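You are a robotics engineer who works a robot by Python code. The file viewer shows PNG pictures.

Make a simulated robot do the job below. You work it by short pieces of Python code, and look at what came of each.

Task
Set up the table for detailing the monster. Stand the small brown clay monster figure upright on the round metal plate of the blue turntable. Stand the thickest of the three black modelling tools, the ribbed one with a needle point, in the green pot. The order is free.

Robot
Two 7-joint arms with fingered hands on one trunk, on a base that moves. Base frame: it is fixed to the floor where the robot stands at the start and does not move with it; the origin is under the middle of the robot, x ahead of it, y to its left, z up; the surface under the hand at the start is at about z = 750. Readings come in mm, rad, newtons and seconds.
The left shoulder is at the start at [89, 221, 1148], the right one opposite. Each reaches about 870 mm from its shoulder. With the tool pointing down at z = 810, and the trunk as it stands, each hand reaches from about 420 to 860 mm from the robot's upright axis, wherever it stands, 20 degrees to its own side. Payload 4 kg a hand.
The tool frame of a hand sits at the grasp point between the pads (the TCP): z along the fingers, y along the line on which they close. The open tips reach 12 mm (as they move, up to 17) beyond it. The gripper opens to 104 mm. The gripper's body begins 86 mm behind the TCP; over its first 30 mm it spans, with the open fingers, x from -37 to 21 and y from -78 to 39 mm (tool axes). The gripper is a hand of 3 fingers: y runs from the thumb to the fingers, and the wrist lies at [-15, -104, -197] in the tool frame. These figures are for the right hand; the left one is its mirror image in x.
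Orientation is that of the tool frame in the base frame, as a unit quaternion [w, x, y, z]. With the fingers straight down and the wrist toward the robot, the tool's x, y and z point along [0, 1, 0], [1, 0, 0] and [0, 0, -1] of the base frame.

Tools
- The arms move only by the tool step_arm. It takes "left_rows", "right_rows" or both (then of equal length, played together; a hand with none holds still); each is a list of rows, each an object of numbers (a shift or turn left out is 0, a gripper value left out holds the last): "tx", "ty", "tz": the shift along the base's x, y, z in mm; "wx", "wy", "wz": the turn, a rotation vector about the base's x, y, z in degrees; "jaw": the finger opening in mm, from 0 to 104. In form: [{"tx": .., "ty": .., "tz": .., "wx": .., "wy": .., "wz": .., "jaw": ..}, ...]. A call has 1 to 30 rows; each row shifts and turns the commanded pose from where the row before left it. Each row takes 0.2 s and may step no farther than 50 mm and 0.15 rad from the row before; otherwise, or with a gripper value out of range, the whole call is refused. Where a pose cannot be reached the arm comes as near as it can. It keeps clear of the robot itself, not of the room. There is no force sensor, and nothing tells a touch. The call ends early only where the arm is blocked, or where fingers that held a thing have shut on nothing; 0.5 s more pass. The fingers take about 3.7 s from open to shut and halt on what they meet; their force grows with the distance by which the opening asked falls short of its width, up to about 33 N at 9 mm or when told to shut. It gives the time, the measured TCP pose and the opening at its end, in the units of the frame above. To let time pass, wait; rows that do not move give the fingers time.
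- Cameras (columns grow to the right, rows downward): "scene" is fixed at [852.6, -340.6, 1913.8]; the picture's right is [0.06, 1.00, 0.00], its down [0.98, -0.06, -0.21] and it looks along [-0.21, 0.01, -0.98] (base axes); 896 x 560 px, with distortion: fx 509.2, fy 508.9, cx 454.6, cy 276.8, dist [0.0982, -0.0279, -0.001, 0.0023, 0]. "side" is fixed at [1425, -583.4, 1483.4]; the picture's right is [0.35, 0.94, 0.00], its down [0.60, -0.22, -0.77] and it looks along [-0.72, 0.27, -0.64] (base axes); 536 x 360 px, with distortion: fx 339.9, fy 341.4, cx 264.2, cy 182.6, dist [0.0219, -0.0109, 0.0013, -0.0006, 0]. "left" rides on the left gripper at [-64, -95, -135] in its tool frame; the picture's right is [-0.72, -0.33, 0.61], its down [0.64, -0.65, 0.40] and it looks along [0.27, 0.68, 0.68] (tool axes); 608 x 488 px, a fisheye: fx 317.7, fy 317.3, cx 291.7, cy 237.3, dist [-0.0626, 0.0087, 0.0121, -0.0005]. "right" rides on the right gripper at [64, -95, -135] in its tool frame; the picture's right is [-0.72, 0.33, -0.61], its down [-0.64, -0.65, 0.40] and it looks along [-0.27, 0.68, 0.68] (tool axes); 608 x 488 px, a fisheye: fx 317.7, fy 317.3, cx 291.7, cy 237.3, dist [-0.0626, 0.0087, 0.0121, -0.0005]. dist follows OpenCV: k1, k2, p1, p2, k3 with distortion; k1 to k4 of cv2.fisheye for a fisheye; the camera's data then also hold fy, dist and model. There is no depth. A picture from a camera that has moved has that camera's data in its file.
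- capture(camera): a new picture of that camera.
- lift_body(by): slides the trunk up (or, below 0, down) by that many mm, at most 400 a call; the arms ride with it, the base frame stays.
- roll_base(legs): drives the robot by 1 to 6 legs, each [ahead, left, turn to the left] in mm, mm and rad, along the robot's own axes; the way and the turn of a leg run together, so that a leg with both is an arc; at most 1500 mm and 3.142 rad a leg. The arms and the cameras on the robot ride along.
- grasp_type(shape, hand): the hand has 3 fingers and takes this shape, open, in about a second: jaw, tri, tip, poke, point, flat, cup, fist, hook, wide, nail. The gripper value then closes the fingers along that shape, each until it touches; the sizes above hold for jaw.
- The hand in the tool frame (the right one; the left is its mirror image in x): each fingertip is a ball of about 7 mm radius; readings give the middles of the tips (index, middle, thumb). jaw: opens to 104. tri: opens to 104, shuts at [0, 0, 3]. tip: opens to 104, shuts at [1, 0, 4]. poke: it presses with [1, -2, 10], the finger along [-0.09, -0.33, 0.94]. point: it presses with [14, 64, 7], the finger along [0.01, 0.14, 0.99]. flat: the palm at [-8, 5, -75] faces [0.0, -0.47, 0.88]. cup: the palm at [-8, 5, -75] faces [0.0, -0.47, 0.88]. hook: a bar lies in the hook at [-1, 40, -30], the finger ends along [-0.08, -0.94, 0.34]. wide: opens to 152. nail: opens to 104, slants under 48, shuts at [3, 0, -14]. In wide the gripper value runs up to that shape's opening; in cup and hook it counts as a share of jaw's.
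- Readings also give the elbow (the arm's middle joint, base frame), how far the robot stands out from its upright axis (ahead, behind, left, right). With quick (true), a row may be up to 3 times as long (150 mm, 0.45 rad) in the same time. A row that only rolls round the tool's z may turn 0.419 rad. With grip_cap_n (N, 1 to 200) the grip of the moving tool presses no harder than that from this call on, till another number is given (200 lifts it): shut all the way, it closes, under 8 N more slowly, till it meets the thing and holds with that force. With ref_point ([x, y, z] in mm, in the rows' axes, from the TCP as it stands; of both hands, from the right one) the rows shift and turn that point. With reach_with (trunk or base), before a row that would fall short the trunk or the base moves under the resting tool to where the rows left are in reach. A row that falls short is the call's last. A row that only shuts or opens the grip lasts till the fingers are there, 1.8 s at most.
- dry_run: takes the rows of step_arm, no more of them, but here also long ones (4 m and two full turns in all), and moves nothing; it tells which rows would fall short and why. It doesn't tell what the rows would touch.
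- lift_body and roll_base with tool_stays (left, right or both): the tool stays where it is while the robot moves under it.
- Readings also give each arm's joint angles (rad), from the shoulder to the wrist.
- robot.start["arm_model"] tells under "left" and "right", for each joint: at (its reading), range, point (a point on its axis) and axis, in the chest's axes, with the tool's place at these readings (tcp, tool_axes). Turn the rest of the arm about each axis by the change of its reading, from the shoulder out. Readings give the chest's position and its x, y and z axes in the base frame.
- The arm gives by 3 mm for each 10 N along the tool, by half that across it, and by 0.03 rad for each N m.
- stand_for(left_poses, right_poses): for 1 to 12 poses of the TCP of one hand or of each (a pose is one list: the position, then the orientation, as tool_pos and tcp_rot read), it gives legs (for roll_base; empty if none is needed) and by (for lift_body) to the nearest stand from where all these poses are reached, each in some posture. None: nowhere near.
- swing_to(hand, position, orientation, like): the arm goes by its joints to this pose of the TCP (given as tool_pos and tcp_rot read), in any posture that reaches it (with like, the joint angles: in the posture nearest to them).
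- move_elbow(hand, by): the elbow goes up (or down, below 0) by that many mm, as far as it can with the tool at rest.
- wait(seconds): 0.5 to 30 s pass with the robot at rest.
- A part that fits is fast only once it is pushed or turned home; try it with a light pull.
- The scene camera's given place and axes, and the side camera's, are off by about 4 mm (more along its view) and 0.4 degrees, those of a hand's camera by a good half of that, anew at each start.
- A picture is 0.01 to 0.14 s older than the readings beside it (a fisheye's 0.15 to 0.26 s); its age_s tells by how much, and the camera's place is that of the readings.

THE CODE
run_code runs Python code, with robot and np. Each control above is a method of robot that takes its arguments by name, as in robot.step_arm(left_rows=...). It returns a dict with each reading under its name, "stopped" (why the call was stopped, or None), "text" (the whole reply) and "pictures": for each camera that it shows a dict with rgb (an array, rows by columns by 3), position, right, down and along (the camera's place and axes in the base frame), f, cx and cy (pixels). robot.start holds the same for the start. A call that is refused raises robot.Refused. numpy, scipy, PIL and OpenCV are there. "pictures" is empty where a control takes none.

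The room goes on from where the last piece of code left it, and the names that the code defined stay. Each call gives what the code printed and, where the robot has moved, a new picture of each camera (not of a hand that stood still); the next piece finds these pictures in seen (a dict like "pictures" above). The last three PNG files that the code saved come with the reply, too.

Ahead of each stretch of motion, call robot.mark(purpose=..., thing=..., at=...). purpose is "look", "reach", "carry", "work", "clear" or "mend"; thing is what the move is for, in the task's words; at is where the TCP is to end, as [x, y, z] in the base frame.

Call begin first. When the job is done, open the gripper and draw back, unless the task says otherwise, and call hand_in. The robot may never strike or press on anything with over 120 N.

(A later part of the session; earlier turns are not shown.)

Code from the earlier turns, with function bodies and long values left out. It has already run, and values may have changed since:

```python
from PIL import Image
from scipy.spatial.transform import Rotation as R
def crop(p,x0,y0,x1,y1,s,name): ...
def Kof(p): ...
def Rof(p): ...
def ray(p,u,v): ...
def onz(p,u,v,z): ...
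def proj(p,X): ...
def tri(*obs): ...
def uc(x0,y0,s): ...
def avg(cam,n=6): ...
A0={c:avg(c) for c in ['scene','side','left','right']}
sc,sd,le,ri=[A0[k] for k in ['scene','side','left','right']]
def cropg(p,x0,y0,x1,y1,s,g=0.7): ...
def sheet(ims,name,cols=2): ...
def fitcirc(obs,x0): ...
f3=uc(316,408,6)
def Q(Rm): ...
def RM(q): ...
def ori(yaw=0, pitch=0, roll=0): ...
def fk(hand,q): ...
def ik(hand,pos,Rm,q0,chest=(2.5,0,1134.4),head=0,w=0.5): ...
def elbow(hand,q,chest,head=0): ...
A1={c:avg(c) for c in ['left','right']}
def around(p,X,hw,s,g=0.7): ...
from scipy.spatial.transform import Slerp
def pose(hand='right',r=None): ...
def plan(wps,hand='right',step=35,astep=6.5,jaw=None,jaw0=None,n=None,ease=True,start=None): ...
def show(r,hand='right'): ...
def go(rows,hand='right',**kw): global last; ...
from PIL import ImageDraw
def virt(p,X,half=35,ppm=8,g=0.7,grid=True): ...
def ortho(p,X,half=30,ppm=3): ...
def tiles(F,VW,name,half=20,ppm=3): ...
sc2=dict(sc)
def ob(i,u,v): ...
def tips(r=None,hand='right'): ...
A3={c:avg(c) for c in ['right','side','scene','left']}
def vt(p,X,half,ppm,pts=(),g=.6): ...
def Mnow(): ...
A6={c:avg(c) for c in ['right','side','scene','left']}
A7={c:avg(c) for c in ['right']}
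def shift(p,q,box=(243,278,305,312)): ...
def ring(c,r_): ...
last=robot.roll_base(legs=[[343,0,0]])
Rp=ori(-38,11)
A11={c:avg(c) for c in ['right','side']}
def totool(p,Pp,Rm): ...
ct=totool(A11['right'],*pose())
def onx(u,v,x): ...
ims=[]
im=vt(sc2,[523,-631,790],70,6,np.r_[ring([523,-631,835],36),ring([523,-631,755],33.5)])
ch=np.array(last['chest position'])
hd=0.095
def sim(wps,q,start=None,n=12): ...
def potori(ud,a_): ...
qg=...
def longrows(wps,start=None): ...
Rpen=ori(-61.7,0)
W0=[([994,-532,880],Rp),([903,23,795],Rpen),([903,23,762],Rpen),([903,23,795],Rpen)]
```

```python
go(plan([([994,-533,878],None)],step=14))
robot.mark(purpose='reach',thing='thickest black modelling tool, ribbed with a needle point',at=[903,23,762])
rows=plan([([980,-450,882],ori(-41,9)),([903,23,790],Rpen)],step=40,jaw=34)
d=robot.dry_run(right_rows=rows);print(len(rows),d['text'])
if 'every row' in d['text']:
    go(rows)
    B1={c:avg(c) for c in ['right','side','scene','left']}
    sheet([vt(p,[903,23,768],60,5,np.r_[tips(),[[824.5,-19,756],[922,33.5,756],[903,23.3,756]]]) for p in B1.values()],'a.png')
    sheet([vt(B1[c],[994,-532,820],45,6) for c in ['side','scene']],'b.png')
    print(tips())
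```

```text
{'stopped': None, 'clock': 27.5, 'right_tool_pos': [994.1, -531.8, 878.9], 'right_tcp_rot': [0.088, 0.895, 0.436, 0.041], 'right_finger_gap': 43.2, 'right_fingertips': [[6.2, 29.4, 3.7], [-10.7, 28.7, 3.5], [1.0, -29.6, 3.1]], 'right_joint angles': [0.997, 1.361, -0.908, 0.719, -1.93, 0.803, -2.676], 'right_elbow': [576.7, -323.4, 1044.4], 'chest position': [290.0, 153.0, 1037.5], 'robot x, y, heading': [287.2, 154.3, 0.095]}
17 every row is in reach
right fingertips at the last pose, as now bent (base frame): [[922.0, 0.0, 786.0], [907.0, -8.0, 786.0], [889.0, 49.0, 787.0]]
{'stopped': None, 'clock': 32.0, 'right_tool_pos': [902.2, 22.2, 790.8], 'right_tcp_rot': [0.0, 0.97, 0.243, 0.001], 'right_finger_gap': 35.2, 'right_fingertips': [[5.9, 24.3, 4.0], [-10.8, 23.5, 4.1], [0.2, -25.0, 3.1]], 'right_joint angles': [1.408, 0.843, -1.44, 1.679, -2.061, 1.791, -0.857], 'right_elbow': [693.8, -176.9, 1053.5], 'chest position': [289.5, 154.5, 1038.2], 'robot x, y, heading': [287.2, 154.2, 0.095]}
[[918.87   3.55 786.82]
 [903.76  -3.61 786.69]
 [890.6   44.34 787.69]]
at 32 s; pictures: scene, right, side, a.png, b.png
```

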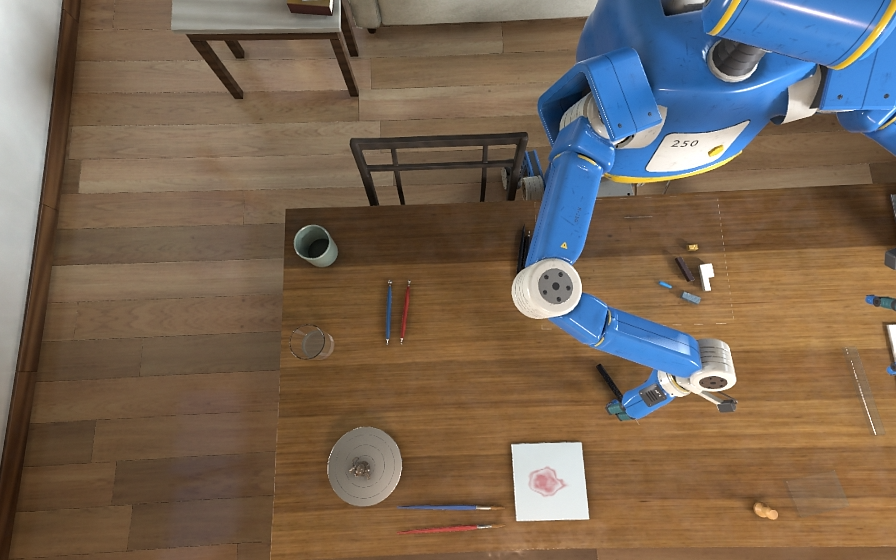

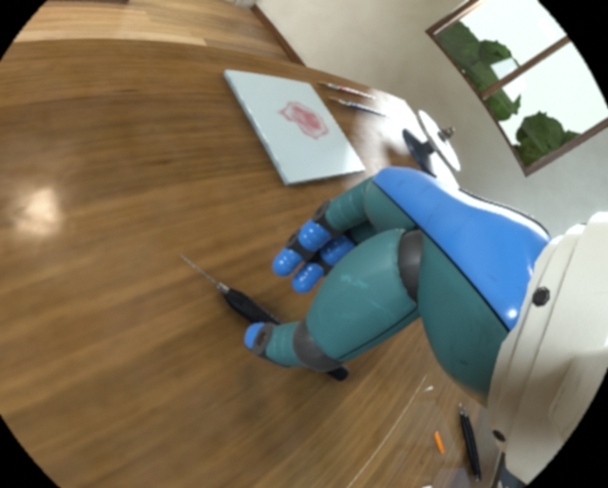

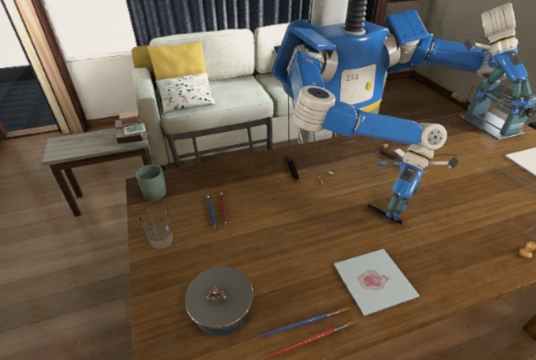

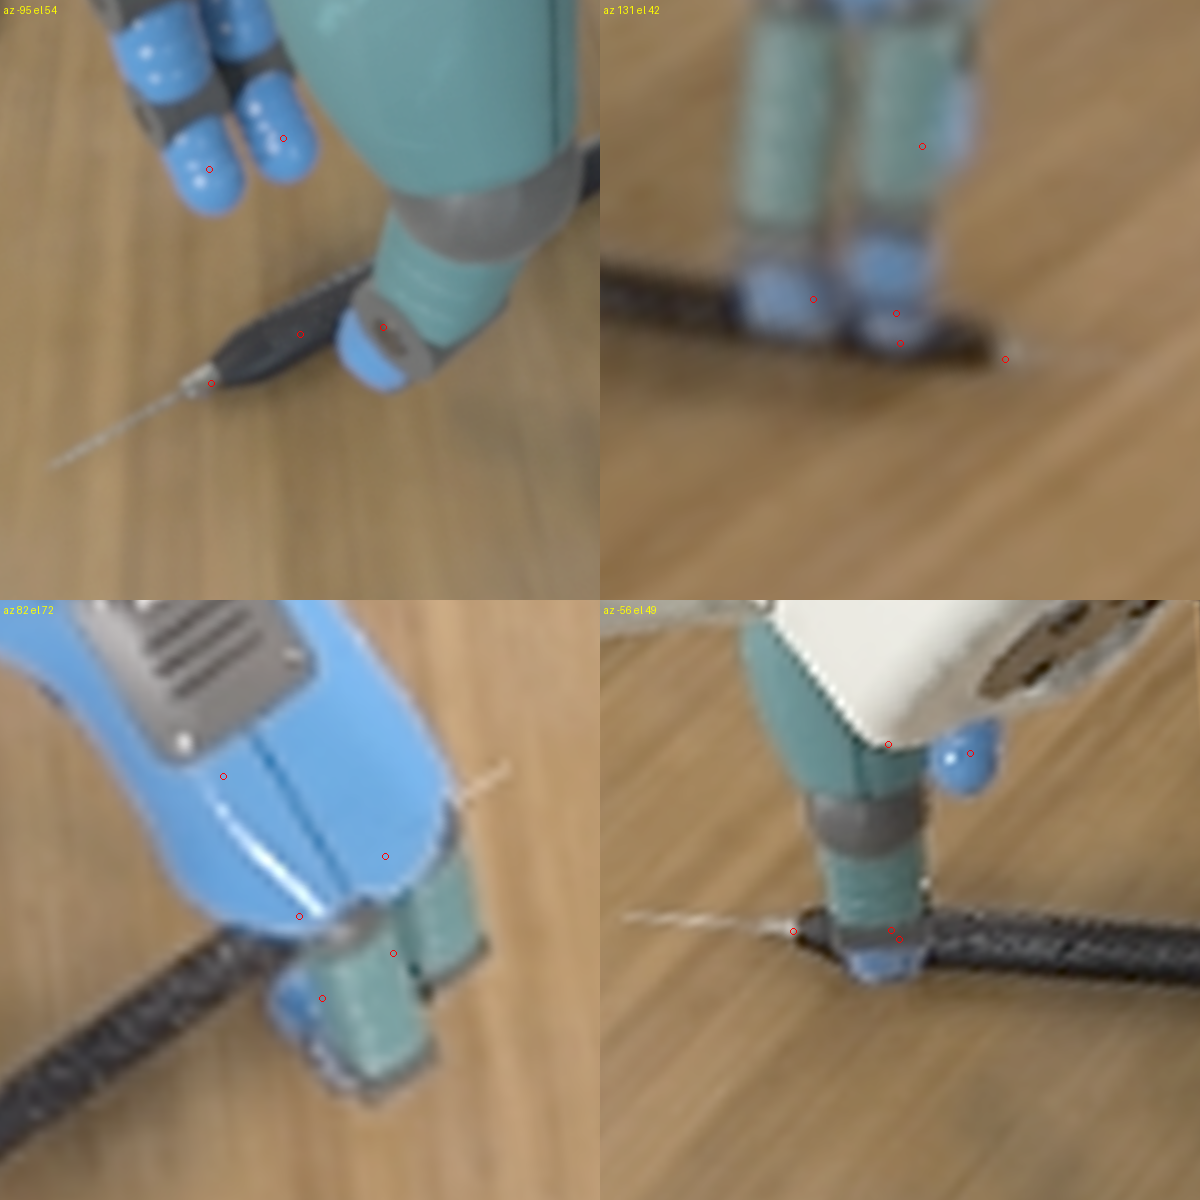

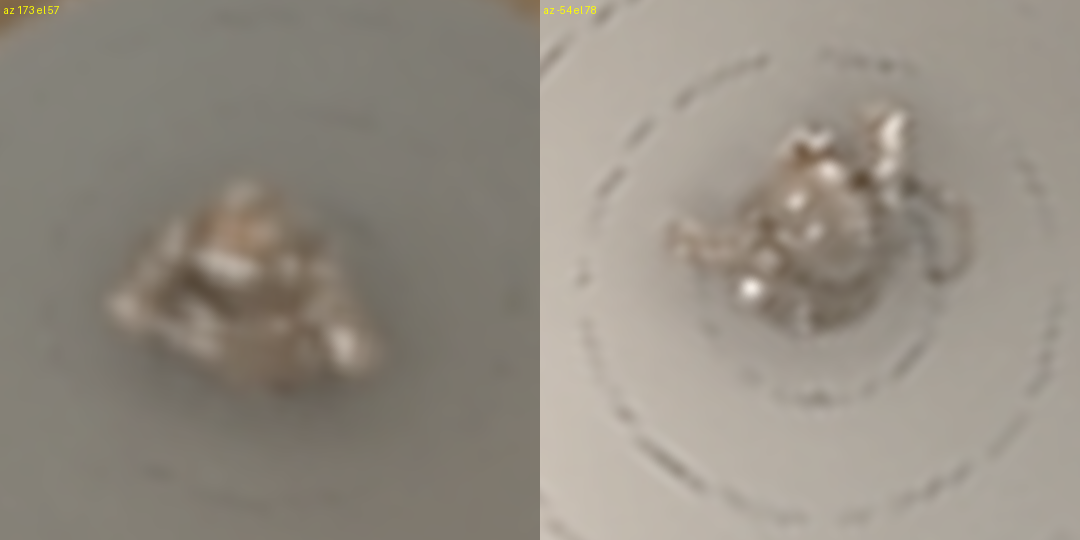

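```python
go([{'tz':-10,'tx':0.5,'ty':-.5,'jaw':26},{'tz':-10,'tx':0.4,'ty':-.3},{'tz':-6},{'tz':-3.5}])
print(tips())
B2={c:avg(c) for c in ['right','side','left']}
sheet([vt(p,[903,23,760],45,6,np.r_[tips(),[[922,32,756]]]) for p in B2.values()],'a.png',3)
```

```text
{'stopped': None, 'clock': 33.2, 'right_tool_pos': [904.2, 21.5, 761.5], 'right_tcp_rot': [0.0, 0.97, 0.243, 0.002], 'right_finger_gap': 26.4, 'right_fingertips': [[5.8, 20.6, 3.6], [-11.1, 20.2, 4.1], [-0.1, -19.6, 2.7]], 'right_joint angles': [1.372, 0.819, -1.464, 1.648, -2.098, 1.749, -0.845], 'right_elbow': [698.1, -169.9, 1041.9], 'chest position': [288.0, 154.6, 1037.7], 'robot x, y, heading': [287.2, 154.3, 0.095]}
[[919.04   6.07 757.94]
 [903.95  -1.54 757.38]
 [894.88  38.74 758.78]]
at 33 s; pictures: scene, right, side, a.png
```

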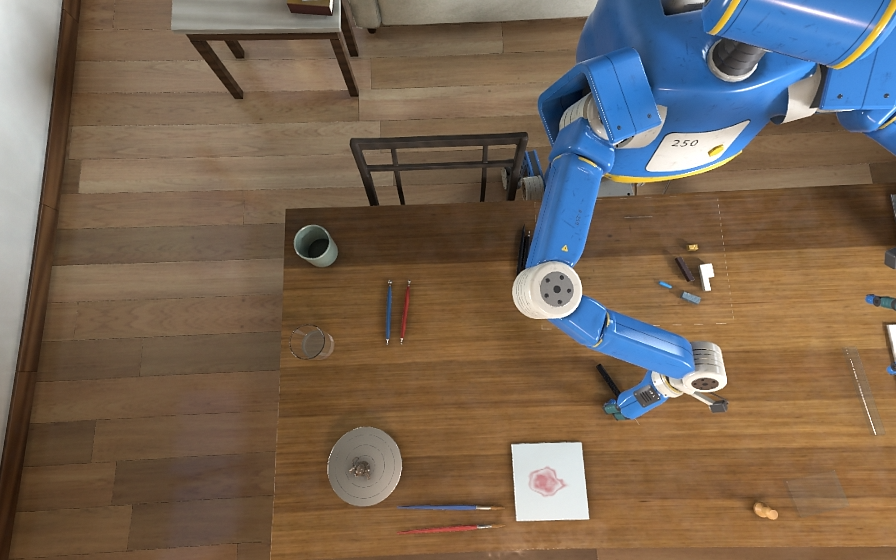

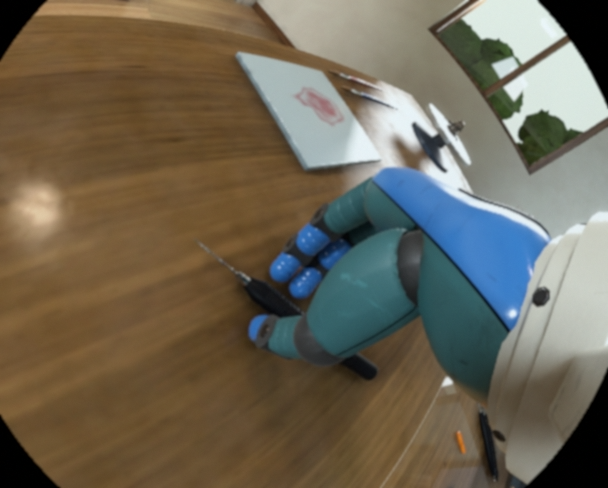

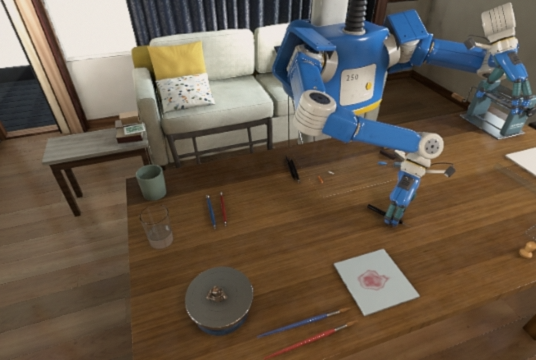

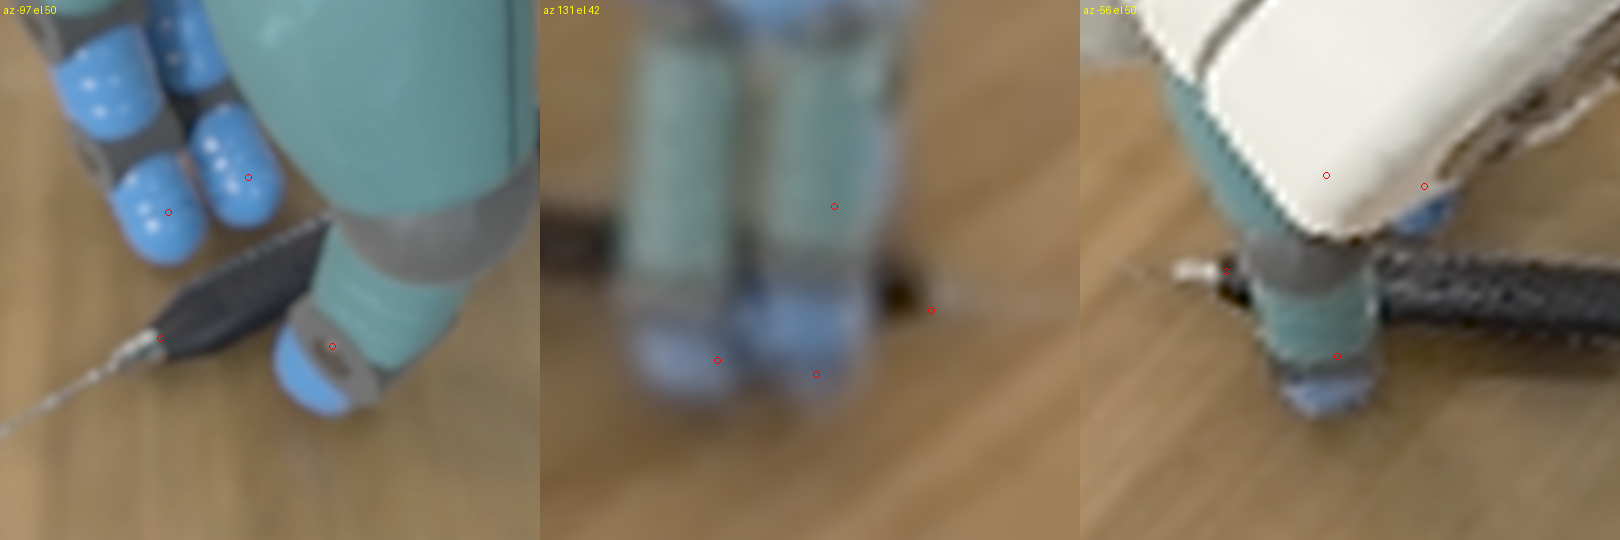

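```python
go([{'tz':-0.8,'jaw':0},{'jaw':0},{}],grip_cap_n=7)
print(tips())
B3={c:avg(c) for c in ['right','side','left']}
sheet([vt(p,[903,23,760],45,6,np.r_[tips(),[[922,32,756]]]) for p in B3.values()],'a.png',3)
```

```text
{'stopped': None, 'clock': 35.2, 'right_tool_pos': [903.8, 23.3, 763.5], 'right_tcp_rot': [0.0, 0.97, 0.244, 0.003], 'right_finger_gap': 4.0, 'right_fingertips': [[5.6, 9.4, 3.5], [-10.4, 8.3, 4.9], [0.4, -13.2, 3.3]], 'right_joint angles': [1.374, 0.819, -1.463, 1.648, -2.096, 1.749, -0.845], 'right_elbow': [697.7, -173.1, 1043.2], 'chest position': [288.3, 153.6, 1037.1], 'robot x, y, heading': [287.2, 154.2, 0.095]}
[[913.2   17.67 760.05]
 [898.59  11.07 758.55]
 [897.93  35.12 760.18]]
at 35 s; pictures: scene, right, side, a.png
```

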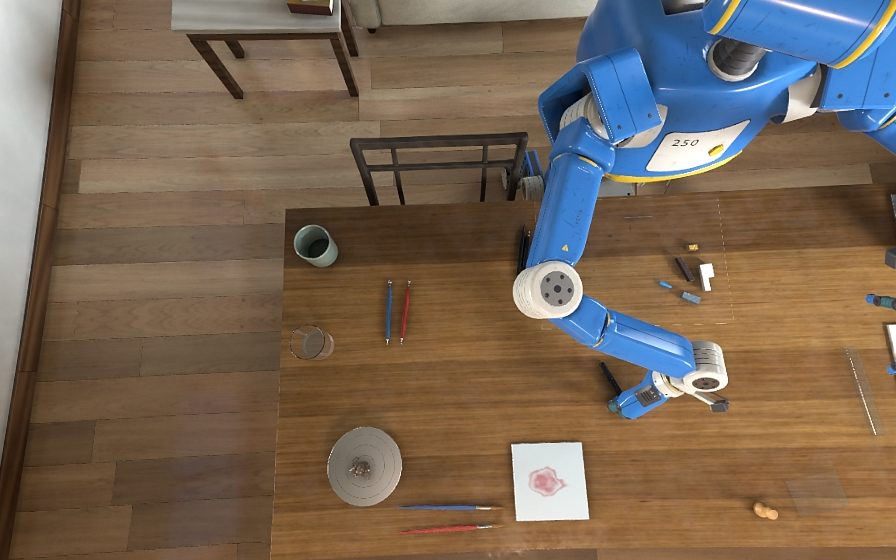

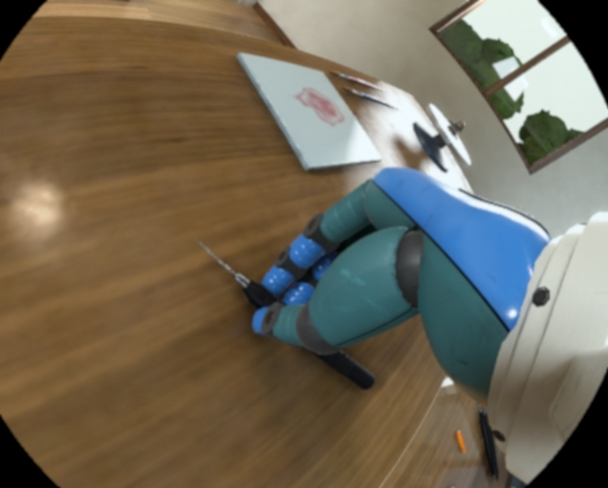

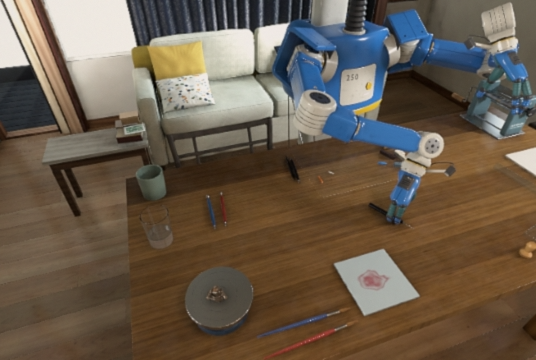

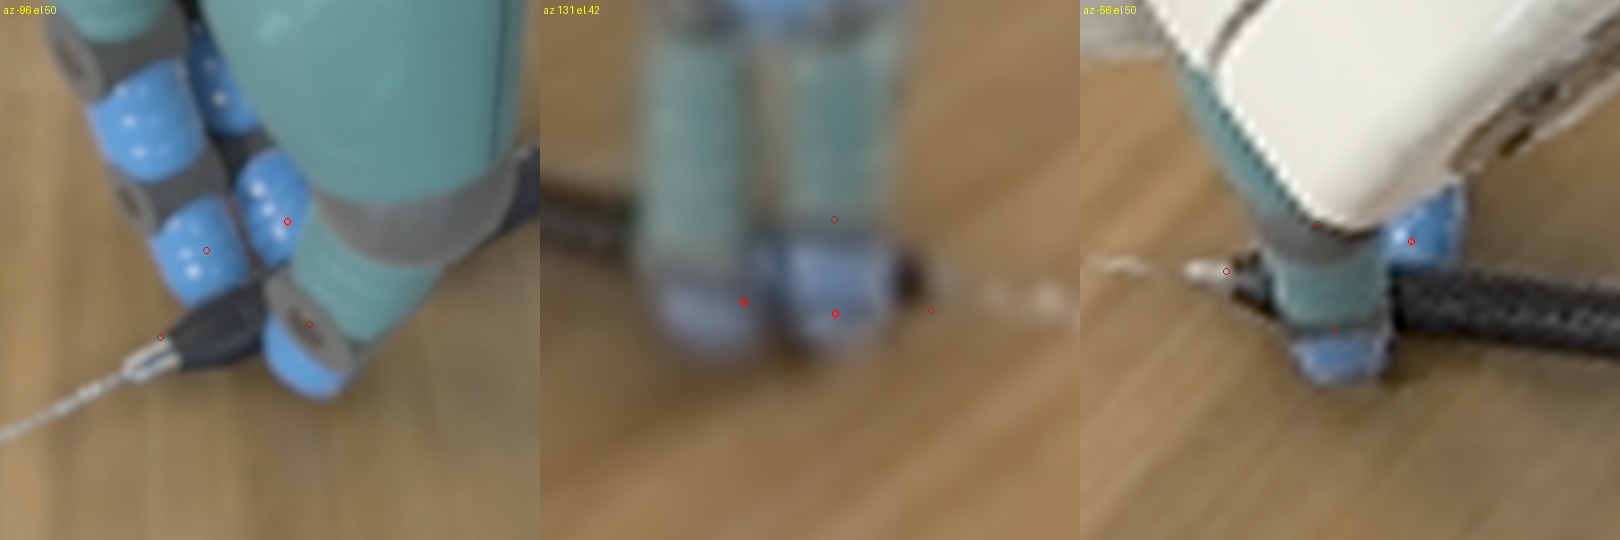

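```python
robot.mark(purpose='carry',thing='thickest black modelling tool, ribbed with a needle point',at=[528,-642,845])
go([{'tz':3},{'tz':4},{'tz':5},{'tz':4}])
print(tips())
B4={c:avg(c) for c in ['right','side','left','scene']}
sheet([vt(p,[885,14,770],80,4,tips()) for p in B4.values()],'a.png',2)
sheet([cropg(p['right'],190,220,400,410,4,.6) for p in [B3,B4]],'b.png')
```

```text
{'stopped': None, 'clock': 36.4, 'right_tool_pos': [904.3, 22.1, 775.0], 'right_tcp_rot': [0.0, 0.97, 0.244, 0.002], 'right_finger_gap': 3.1, 'right_fingertips': [[5.6, 9.4, 3.5], [-10.4, 8.3, 4.9], [0.4, -13.2, 3.3]], 'right_joint angles': [1.393, 0.831, -1.454, 1.66, -2.079, 1.77, -0.853], 'right_elbow': [697.6, -173.6, 1054.9], 'chest position': [290.8, 154.3, 1036.8], 'robot x, y, heading': [287.2, 154.2, 0.095]}
[[913.69  16.47 771.53]
 [899.08   9.87 770.07]
 [898.42  33.92 771.69]]
at 36 s; pictures: scene, right, side, a.png, b.png
```

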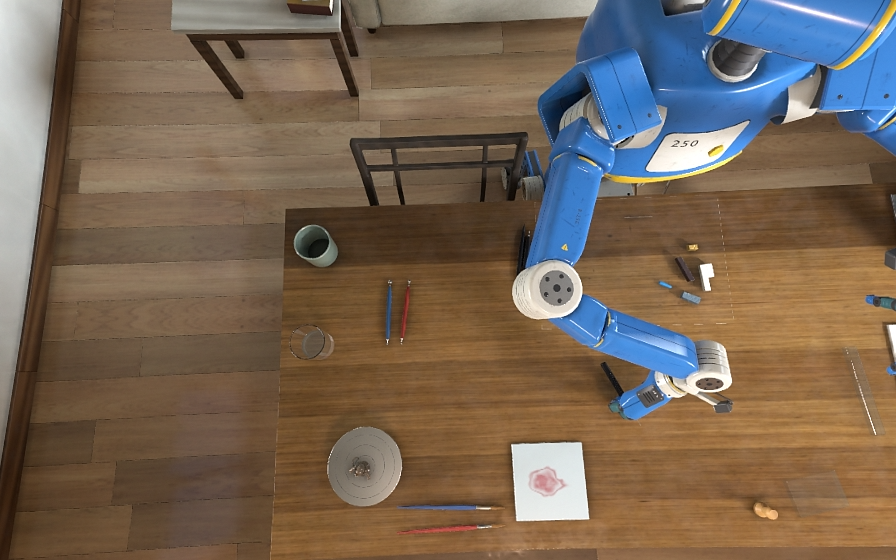

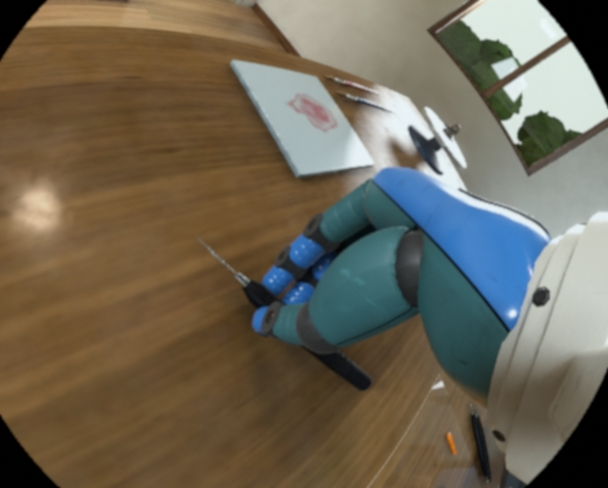

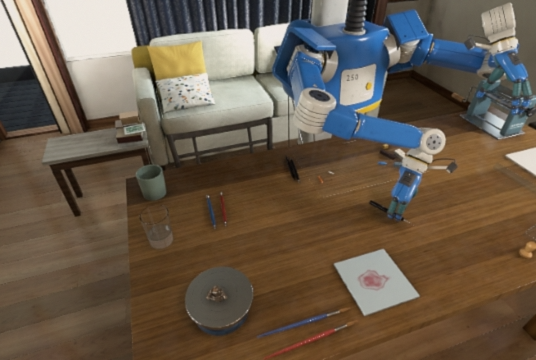

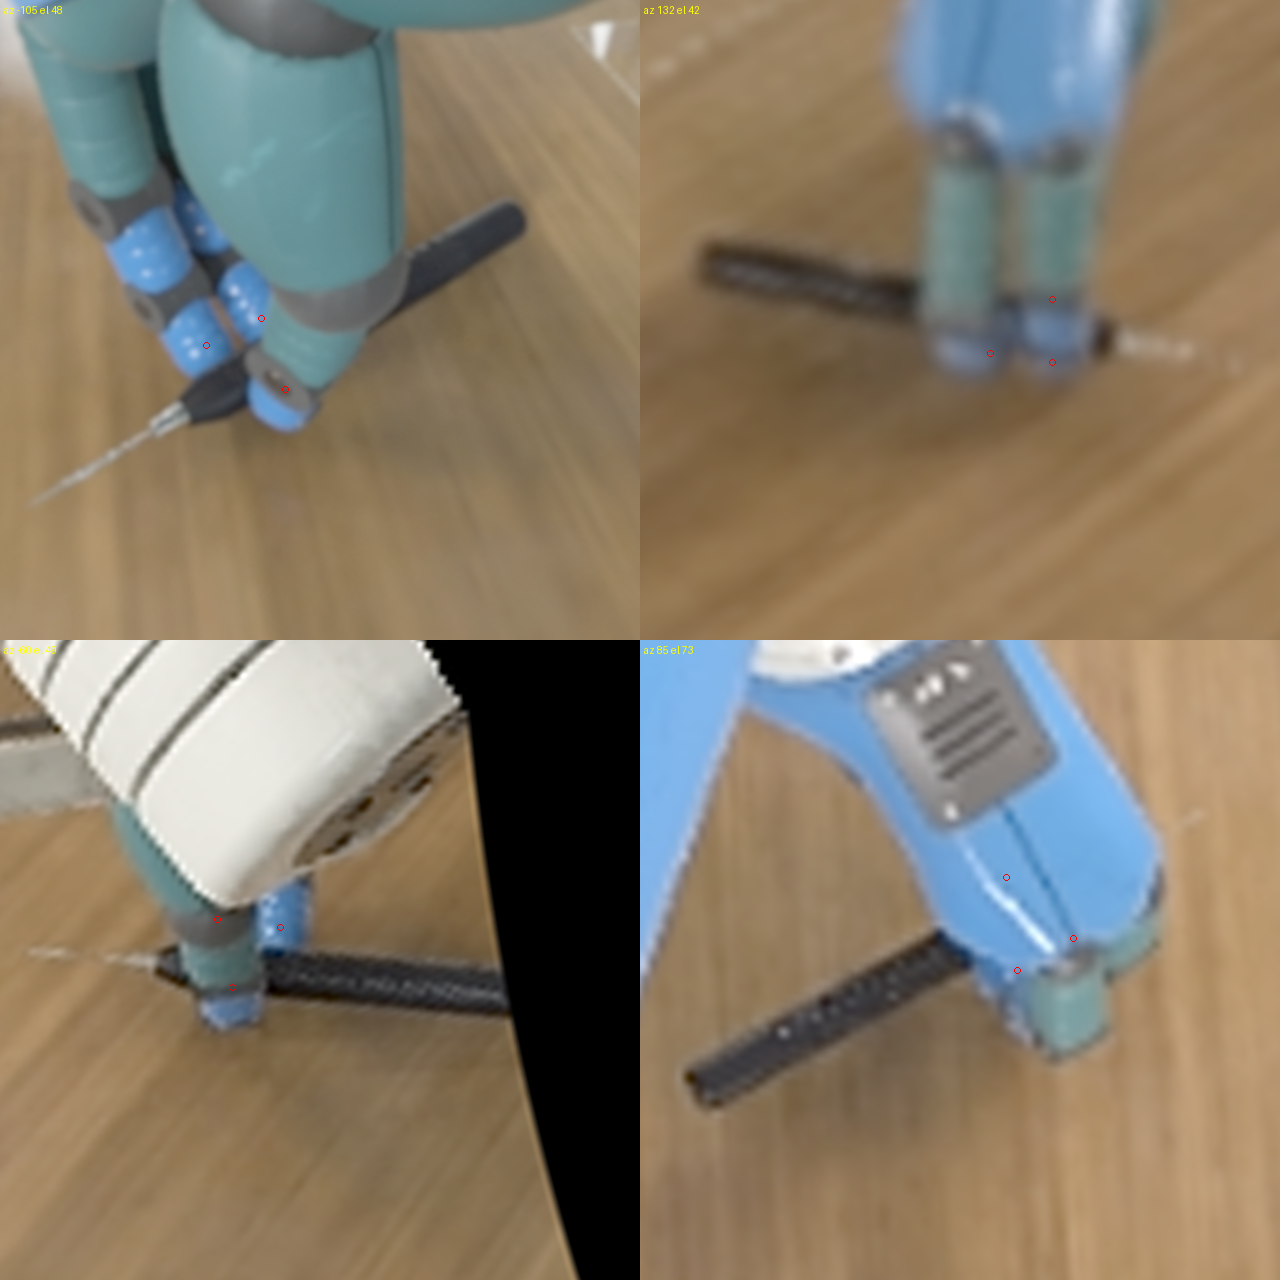

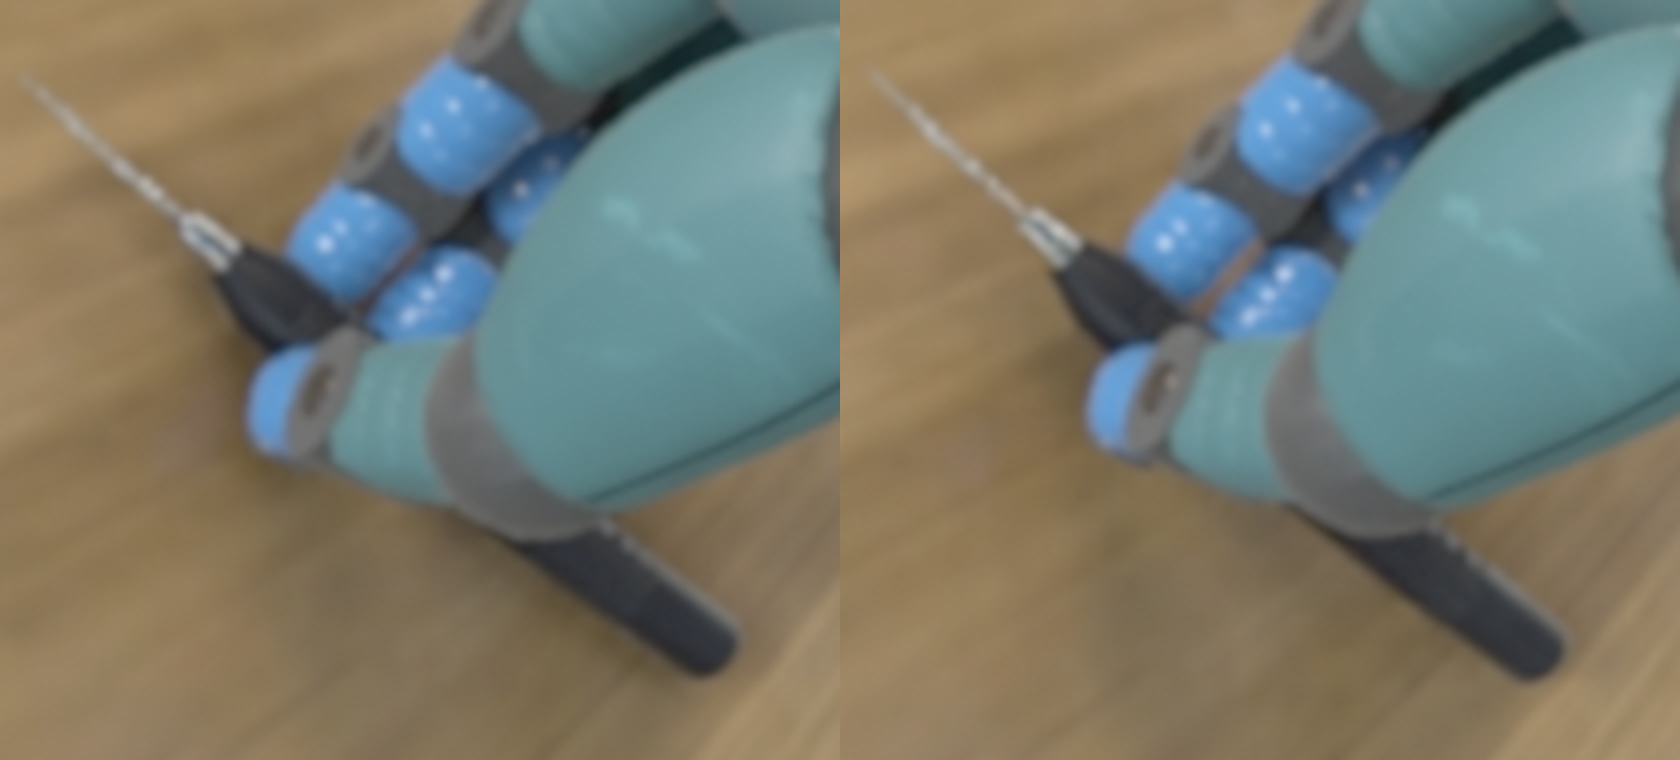

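```python
Rpot=potori(-65,27)
allrows=plan([([528,-640,945],Rpot)],step=42,astep=6.5)
d=robot.dry_run(right_rows=allrows+[{'tz':-100}]);print(len(allrows),d['text'],allrows[3])
if 'every row' in d['text']:
    mid=Slerp([0,1],R.from_matrix([pose()[1],Rpot]))(0.2).as_matrix()
    go(plan([(pose()[0]*.8+.2*np.array([528,-640,945]),mid)],step=35))
    B5={c:avg(c) for c in ['right','side','scene']}
    sheet([cropg(p['right'],190,220,400,410,4,.6) for p in [B4,B5]],'b.png')
```

```text
22 every row is in reach
right fingertips at the last pose, as now bent (base frame): [[522.0, -649.0, 850.0], [520.0, -642.0, 834.0], [541.0, -637.0, 844.0]] {'tx': -18.26699029126212, 'ty': -32.14077669902914, 'tz': 8.252427184466, 'wx': -1.0623043709478366, 'wy': -3.205608347078667, 'wz': -4.021679595022847}
{'stopped': None, 'clock': 38.1, 'right_tool_pos': [828.1, -111.9, 809.8], 'right_tcp_rot': [0.066, 0.987, 0.102, 0.103], 'right_finger_gap': 3.4, 'right_fingertips': [[5.6, 9.4, 3.5], [-11.1, 7.6, 4.0], [0.4, -13.2, 3.3]], 'right_joint angles': [1.445, 1.222, -1.613, 2.124, -2.108, 1.859, -0.41], 'right_elbow': [635.8, -271.7, 1097.9], 'chest position': [290.7, 153.8, 1036.8], 'robot x, y, heading': [287.2, 154.3, 0.095]}
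at 38 s; pictures: scene, right, side, b.png
```

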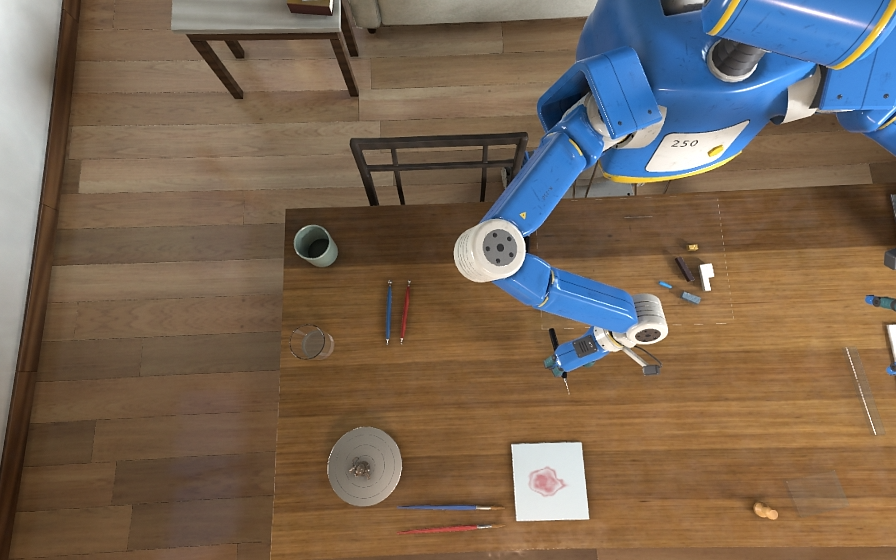

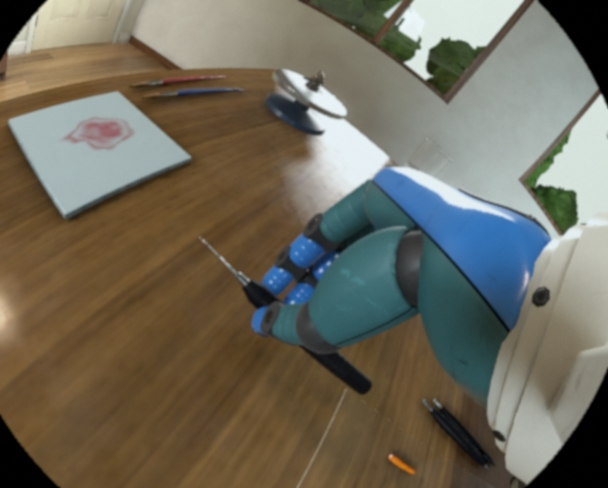

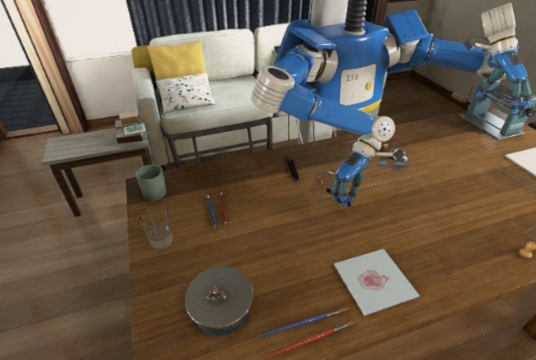

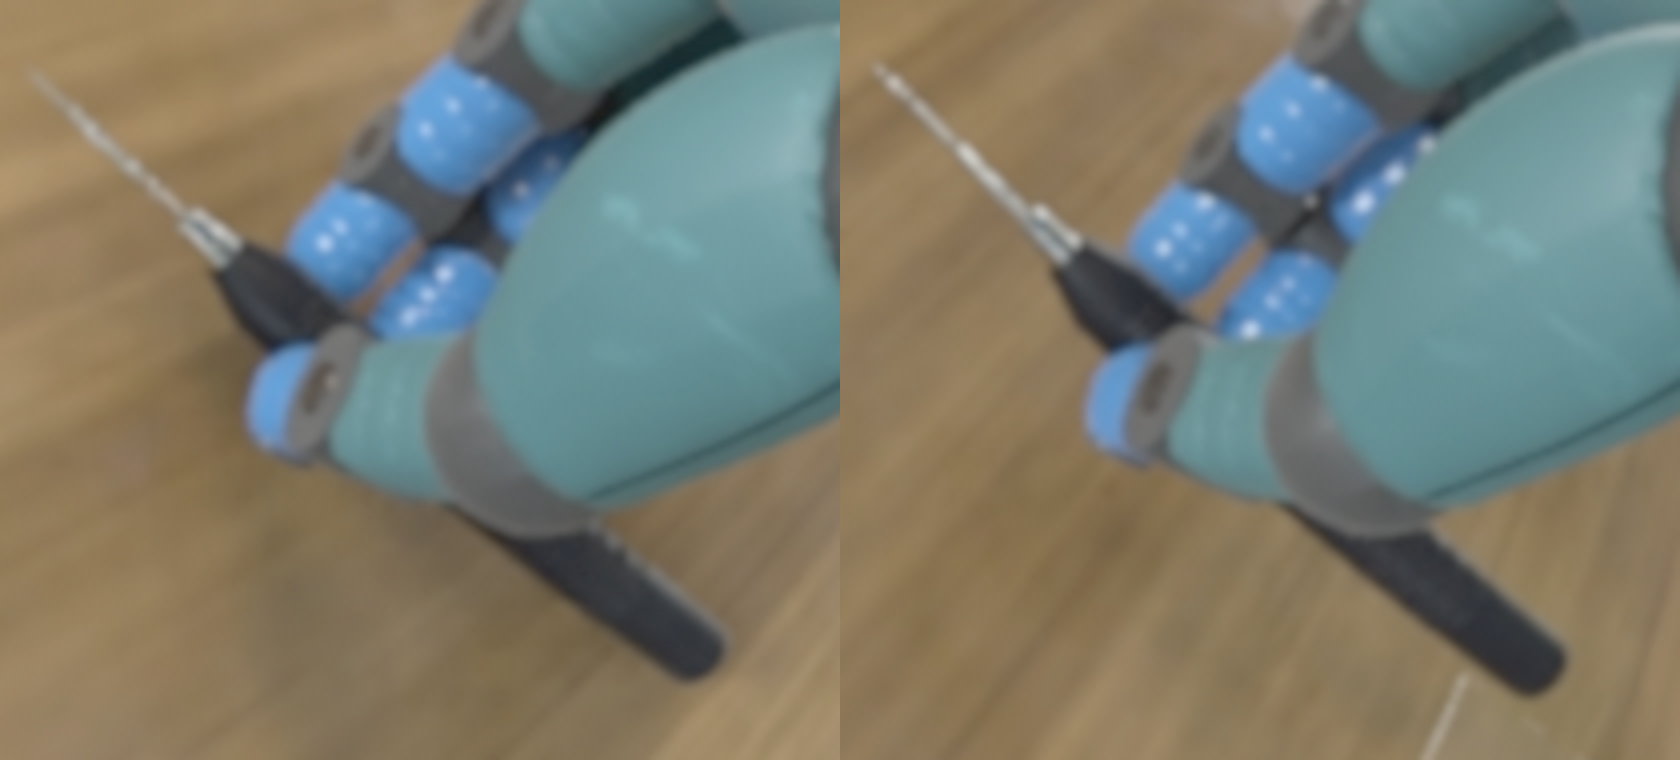

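```python
def fixsc(p): q=dict(p);q['position']=p['position']+np.array([4.5,0.5,0]);return q
Pn,Rn=pose()
VB=[fixsc(B5['scene']),B5['side'],B5['right']]
VV=[virt(p,Pn+Rn@[-15,0,8],90,3.5,.6) for p in VB]
sheet([v[0] for v in VV],'a.png',3)
_,bk,_=virt(A7['right'],[522,-631,800],80,5);_,bk2,_=virt(sc2,[523,-631,790],70,6)
pot2=fitcirc([(sc2,[bk2(*q) for q in [(405,93),(152,310),(657,315),(405,557),(220,165),(590,165)]]),(A7['right'],[bk(q[0]-800,q[1]) for q in [(995,245),(1415,245),(1205,335),(1205,163)]]),(ri,[f3(q[0],q[1]-480) for q in [(360,582),(446,700),(335,854),(268,720)]])],[523,-631,835,40]);print(pot2)
```

```text
(array([ 523.02, -633.81,  833.69,   40.81]), array([-2.5,  0.3, -0.5,  1.7, -1.2, -1.7, -2.3,  2. ,  2.3,  0. , -0.4,
        2.6,  2.4, -2.6]))
at 38 s; pictures: a.png
```

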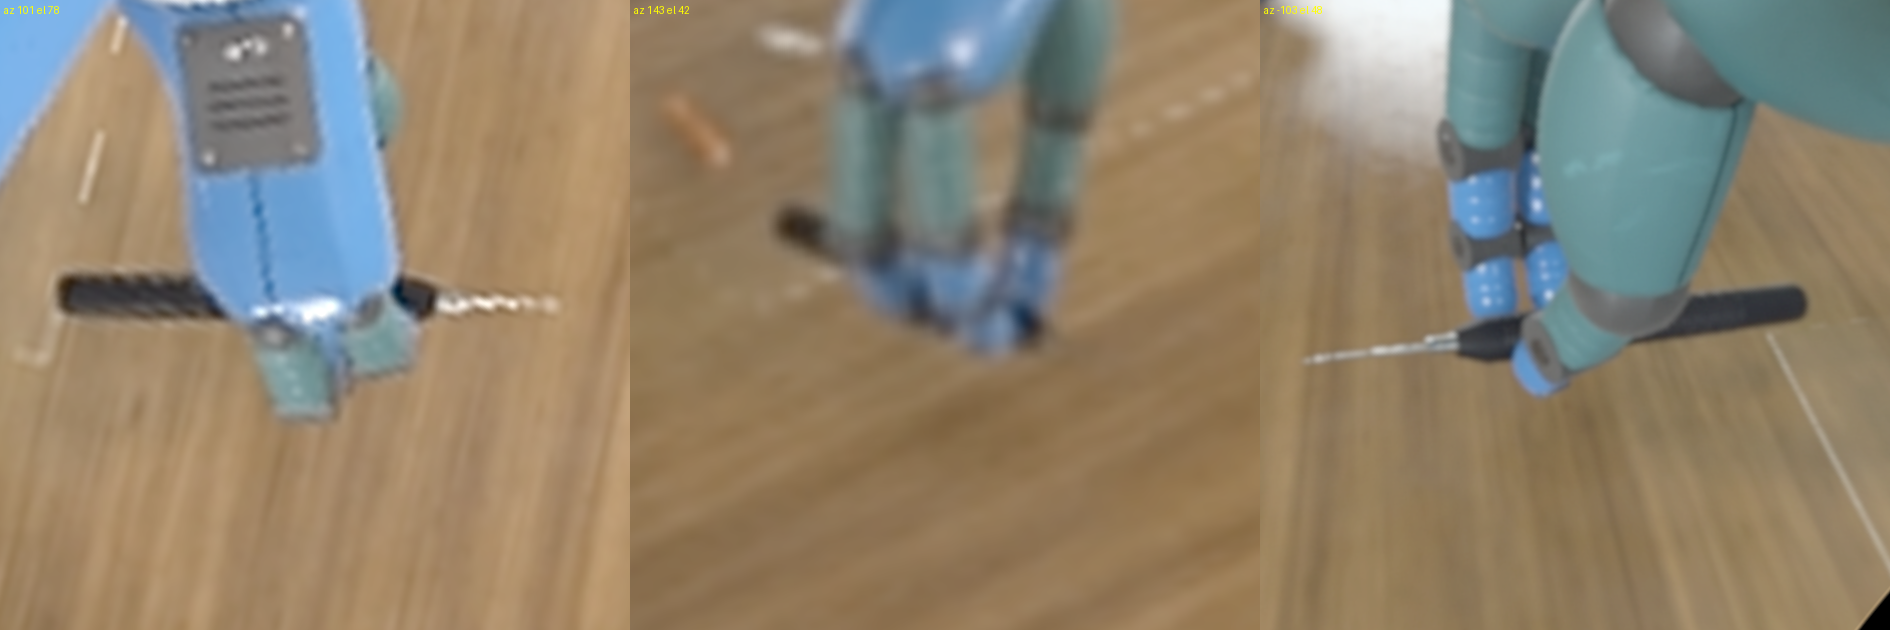

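```python
def o2(i,u,v): return (VB[i],*VV[i][1](u-630*i,v))
bt=tri(o2(0,60,294),o2(2,1803,302));nk=tri(o2(0,435,300),o2(2,1458,343));tp=tri(o2(0,560,304),o2(2,1304,361))
for X,e in [bt,nk,tp]: print(Rn.T@(X-Pn),e)
Bt=Rn.T@(bt[0]-Pn);Nt=Rn.T@(nk[0]-Pn);print(np.linalg.norm(Bt-Nt))
PC=np.array([523,-632.5,835.])
def seg(a_,b_,r0,r1,n=8): return [(np.array(a_)*(1-t)+np.array(b_)*t,r0*(1-t)+r1*t) for t in np.linspace(0,1,n)]
def handpts(o=6):
    return (seg([-11,8+o,4],[-12,18+o,-11],7.5,9)+seg([-12,18+o,-11],[-13,29+o,-30],9,10.5)+seg([-13,29+o,-30],[-14,25,-75],10.5,13)
      +seg([0,-13-o,3],[0,-26-o,-16],8,11)+seg([0,-26-o,-16],[0,-36-o,-48],11,14)+seg([0,-36-o,-48],[0,-48,-85],14,22)+seg([-20,25,-86],[-25,-60,-110],12,12))
def rimclear(P,Rm,pts):
    out=[]
    for q,r_ in pts:
        X=P+Rm@q;rho=np.hypot(*(X[:2]-PC[:2]));dz=X[2]-(PC[2]-2);Rr=38.3-max(0,-dz)*3/80
        out.append(np.hypot(rho-Rr,max(dz,0))-2.2-r_)
    return min(out)
for a_ in [20,25,30,35]:
  Rm=potori(-65,a_);u=np.array([np.cos(np.radians(-65)),np.sin(np.radians(-65)),0])
  for ub in [-5,-10,-15,-20]:
    for zb in [758,763]:
        Bw=np.r_[PC[:2],zb]+ub*u;P=Bw-Rm@Bt
        ax=Rm@(Nt-Bt);ax/=np.linalg.norm(ax)
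        print(a_,ub,zb,P,'lean %.0f hand %.1f pen %.1f'%(np.degrees(np.arccos(ax[2])),rimclear(P,Rm,handpts()),rimclear(P,Rm,seg(Bt,Nt,6,6,30))))
```

```text
[-90.98 -12.96   7.34] [1.0, 1.0]
[20.09 -1.56  7.47] [0.2, 0.2]
[56.58  2.45  7.34] [1.0, 1.0]
111.65815397247538
20 -5 758 [ 519.38 -655.4   846.  ] lean 21 hand -5.7 pen 5.3
20 -5 763 [ 519.38 -655.4   851.  ] lean 21 hand -1.5 pen 7.1
20 -10 758 [ 517.27 -650.87  846.  ] lean 21 hand -5.5 pen 9.7
20 -10 763 [ 517.27 -650.87  851.  ] lean 21 hand -0.7 pen 11.5
20 -15 758 [ 515.15 -646.34  846.  ] lean 21 hand -5.6 pen 12.3
20 -15 763 [ 515.15 -646.34  851.  ] lean 21 hand -0.8 pen 12.5
20 -20 758 [ 513.04 -641.8   846.  ] lean 21 hand -5.8 pen 7.3
20 -20 763 [ 513.04 -641.8   851.  ] lean 21 hand -0.9 pen 7.5
25 -5 758 [ 522.58 -662.27  843.56] lean 26 hand -8.7 pen -1.7
25 -5 763 [ 522.58 -662.27  848.56] lean 26 hand -5.7 pen 0.4
25 -10 758 [ 520.47 -657.74  843.56] lean 26 hand -7.0 pen 2.5
25 -10 763 [ 520.47 -657.74  848.56] lean 26 hand -3.9 pen 4.6
25 -15 758 [ 518.36 -653.2   843.56] lean 26 hand -6.7 pen 6.8
25 -15 763 [ 518.36 -653.2   848.56] lean 26 hand -2.2 pen 8.9
25 -20 758 [ 516.24 -648.67  843.56] lean 26 hand -6.7 pen 7.3
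25 -20 763 [ 516.24 -648.67  848.56] lean 26 hand -2.0 pen 7.5
30 -5 758 [ 525.68 -668.92  840.46] lean 31 hand -8.1 pen -8.2
30 -5 763 [ 525.68 -668.92  845.46] lean 31 hand -6.3 pen -6.2
30 -10 758 [ 523.57 -664.38  840.46] lean 31 hand -10.3 pen -5.0
30 -10 763 [ 523.57 -664.38  845.46] lean 31 hand -8.8 pen -2.5
30 -15 758 [ 521.46 -659.85  840.46] lean 31 hand -8.9 pen -0.8
30 -15 763 [ 521.46 -659.85  845.46] lean 31 hand -6.1 pen 1.8
30 -20 758 [ 519.34 -655.32  840.46] lean 31 hand -8.4 pen 3.3
30 -20 763 [ 519.34 -655.32  845.46] lean 31 hand -4.2 pen 5.8
35 -5 758 [ 528.66 -675.29  836.74] lean 35 hand -5.5 pen -8.0
35 -5 763 [ 528.66 -675.29  841.74] lean 35 hand -3.7 pen -7.9
35 -10 758 [ 526.54 -670.76  836.74] lean 35 hand -8.0 pen -7.4
35 -10 763 [ 526.54 -670.76  841.74] lean 35 hand -6.8 pen -7.2
35 -15 758 [ 524.43 -666.23  836.74] lean 35 hand -10.0 pen -7.5
35 -15 763 [ 524.43 -666.23  841.74] lean 35 hand -9.8 pen -5.6
35 -20 758 [ 522.32 -661.7   836.74] lean 35 hand -11.0 pen -4.3
35 -20 763 [ 522.32 -661.7   841.74] lean 35 hand -7.8 pen -1.5
at 38 s; pictures: none, as the robot has not moved
```

```python
u=np.array([np.cos(np.radians(-65)),np.sin(np.radians(-65)),0]);w_=np.array([u[1],-u[0],0])
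res=[];HP=handpts(5);PP=seg(Bt,Nt,6,6,20)
for a_ in [16,19,22,25,28]:
 for ro in [0,4,8,12,16]:
  Rm=potori(-65,a_)@R.from_euler('z',-ro,degrees=True).as_matrix()
  for ub in [-5,-9,-13,-17]:
   for wb in [-6,-3,0,3,6]:
    Bw=np.r_[PC[:2],760]+ub*u+wb*w_;P=Bw-Rm@Bt
    pc=rimclear(P,Rm,PP)
    if pc>5: res.append((round(rimclear(P,Rm,HP),1),round(pc,1),a_,ro,ub,wb,P.round(1).tolist()))
res.sort(reverse=True)
for x in res[:12]:print(x)
```

```text
(np.float64(4.9), np.float64(12.2), 16, 8, -5, -3, [531.2, -643.3, 850.4])
(np.float64(4.9), np.float64(8.7), 19, 8, -5, 0, [530.4, -648.9, 849.3])
(np.float64(4.8), np.float64(11.8), 19, 8, -9, -3, [531.5, -644.0, 849.3])
(np.float64(4.8), np.float64(8.2), 22, 8, -9, 0, [530.7, -649.5, 848.0])
(np.float64(4.8), np.float64(8.1), 19, 8, -5, -3, [533.2, -647.6, 849.3])
(np.float64(4.7), np.float64(14.0), 19, 8, -13, -3, [529.8, -640.4, 849.3])
(np.float64(4.6), np.float64(7.1), 25, 8, -13, 0, [531.0, -650.0, 846.4])
(np.float64(4.5), np.float64(15.8), 16, 8, -9, -3, [529.5, -639.7, 850.4])
(np.float64(4.5), np.float64(14.4), 16, 8, -9, -6, [532.2, -638.4, 850.4])
(np.float64(4.5), np.float64(12.5), 19, 8, -9, 0, [528.8, -645.2, 849.3])
(np.float64(4.5), np.float64(11.7), 22, 8, -13, 0, [529.0, -645.8, 848.0])
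(np.float64(4.5), np.float64(11.1), 16, 8, -5, -6, [533.9, -642.1, 850.4])
at 38 s; pictures: none, as the robot has not moved
```

```python
Rpot=potori(-65,22)@R.from_euler('z',-8,degrees=True).as_matrix()
Pfin=np.r_[PC[:2],760]-10*u-Rpot@Bt;Phov=Pfin+[0,0,97]+8*u;print(Pfin,Phov)
robot.mark(purpose='carry',thing='thickest black modelling tool, ribbed with a needle point',at=[float(x) for x in Pfin.round()])
P_,R_=pose()
mid=Slerp([0,1],R.from_matrix([R_,Rpot]))(0.82).as_matrix();Pm=P_*.18+Phov*.82;Pm[2]=940
rows=plan([(Pm,mid),(Phov,Rpot)],step=38)
d=robot.dry_run(right_rows=rows+[{'tz':-100}]);print(len(rows),d['text'])
if 'every row' in d['text']:
    go(rows)
    B6={c:avg(c) for c in ['right','side','scene']};B6['scene']=fixsc(B6['scene'])
    sheet([cropg(p['right'],190,220,400,410,4,.6) for p in [B5,B6]],'b.png')
    Pn,Rn=pose();print(Pn+Rn@Bt)
    sheet([vt(p,[523,-632,860],90,3.5,np.r_[ring(PC,40.5),[Pn+Rn@Bt,Pn+Rn@Nt]]) for p in B6.values()],'a.png',3)
```

```text
[ 530.29 -648.54  847.96] [ 533.68 -655.8   944.96]
20 every row is in reach
right fingertips at the last pose, as now bent (base frame): [[529.0, -664.0, 849.0], [526.0, -658.0, 834.0], [548.0, -652.0, 841.0]]
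{'stopped': None, 'clock': 43.2, 'right_tool_pos': [533.8, -653.7, 943.3], 'right_tcp_rot': [0.333, 0.729, -0.393, 0.451], 'right_finger_gap': 4.0, 'right_fingertips': [[5.6, 9.4, 3.5], [-11.1, 7.6, 4.0], [0.4, -13.2, 3.3]], 'right_joint angles': [1.065, 2.363, -1.854, 1.96, -2.672, 1.379, 0.328], 'right_elbow': [307.1, -334.0, 1185.0], 'chest position': [288.3, 152.9, 1037.6], 'robot x, y, heading': [287.2, 154.3, 0.095]}
[ 522.14 -628.98  855.25]
at 43 s; pictures: scene, right, side, b.png, a.png
```

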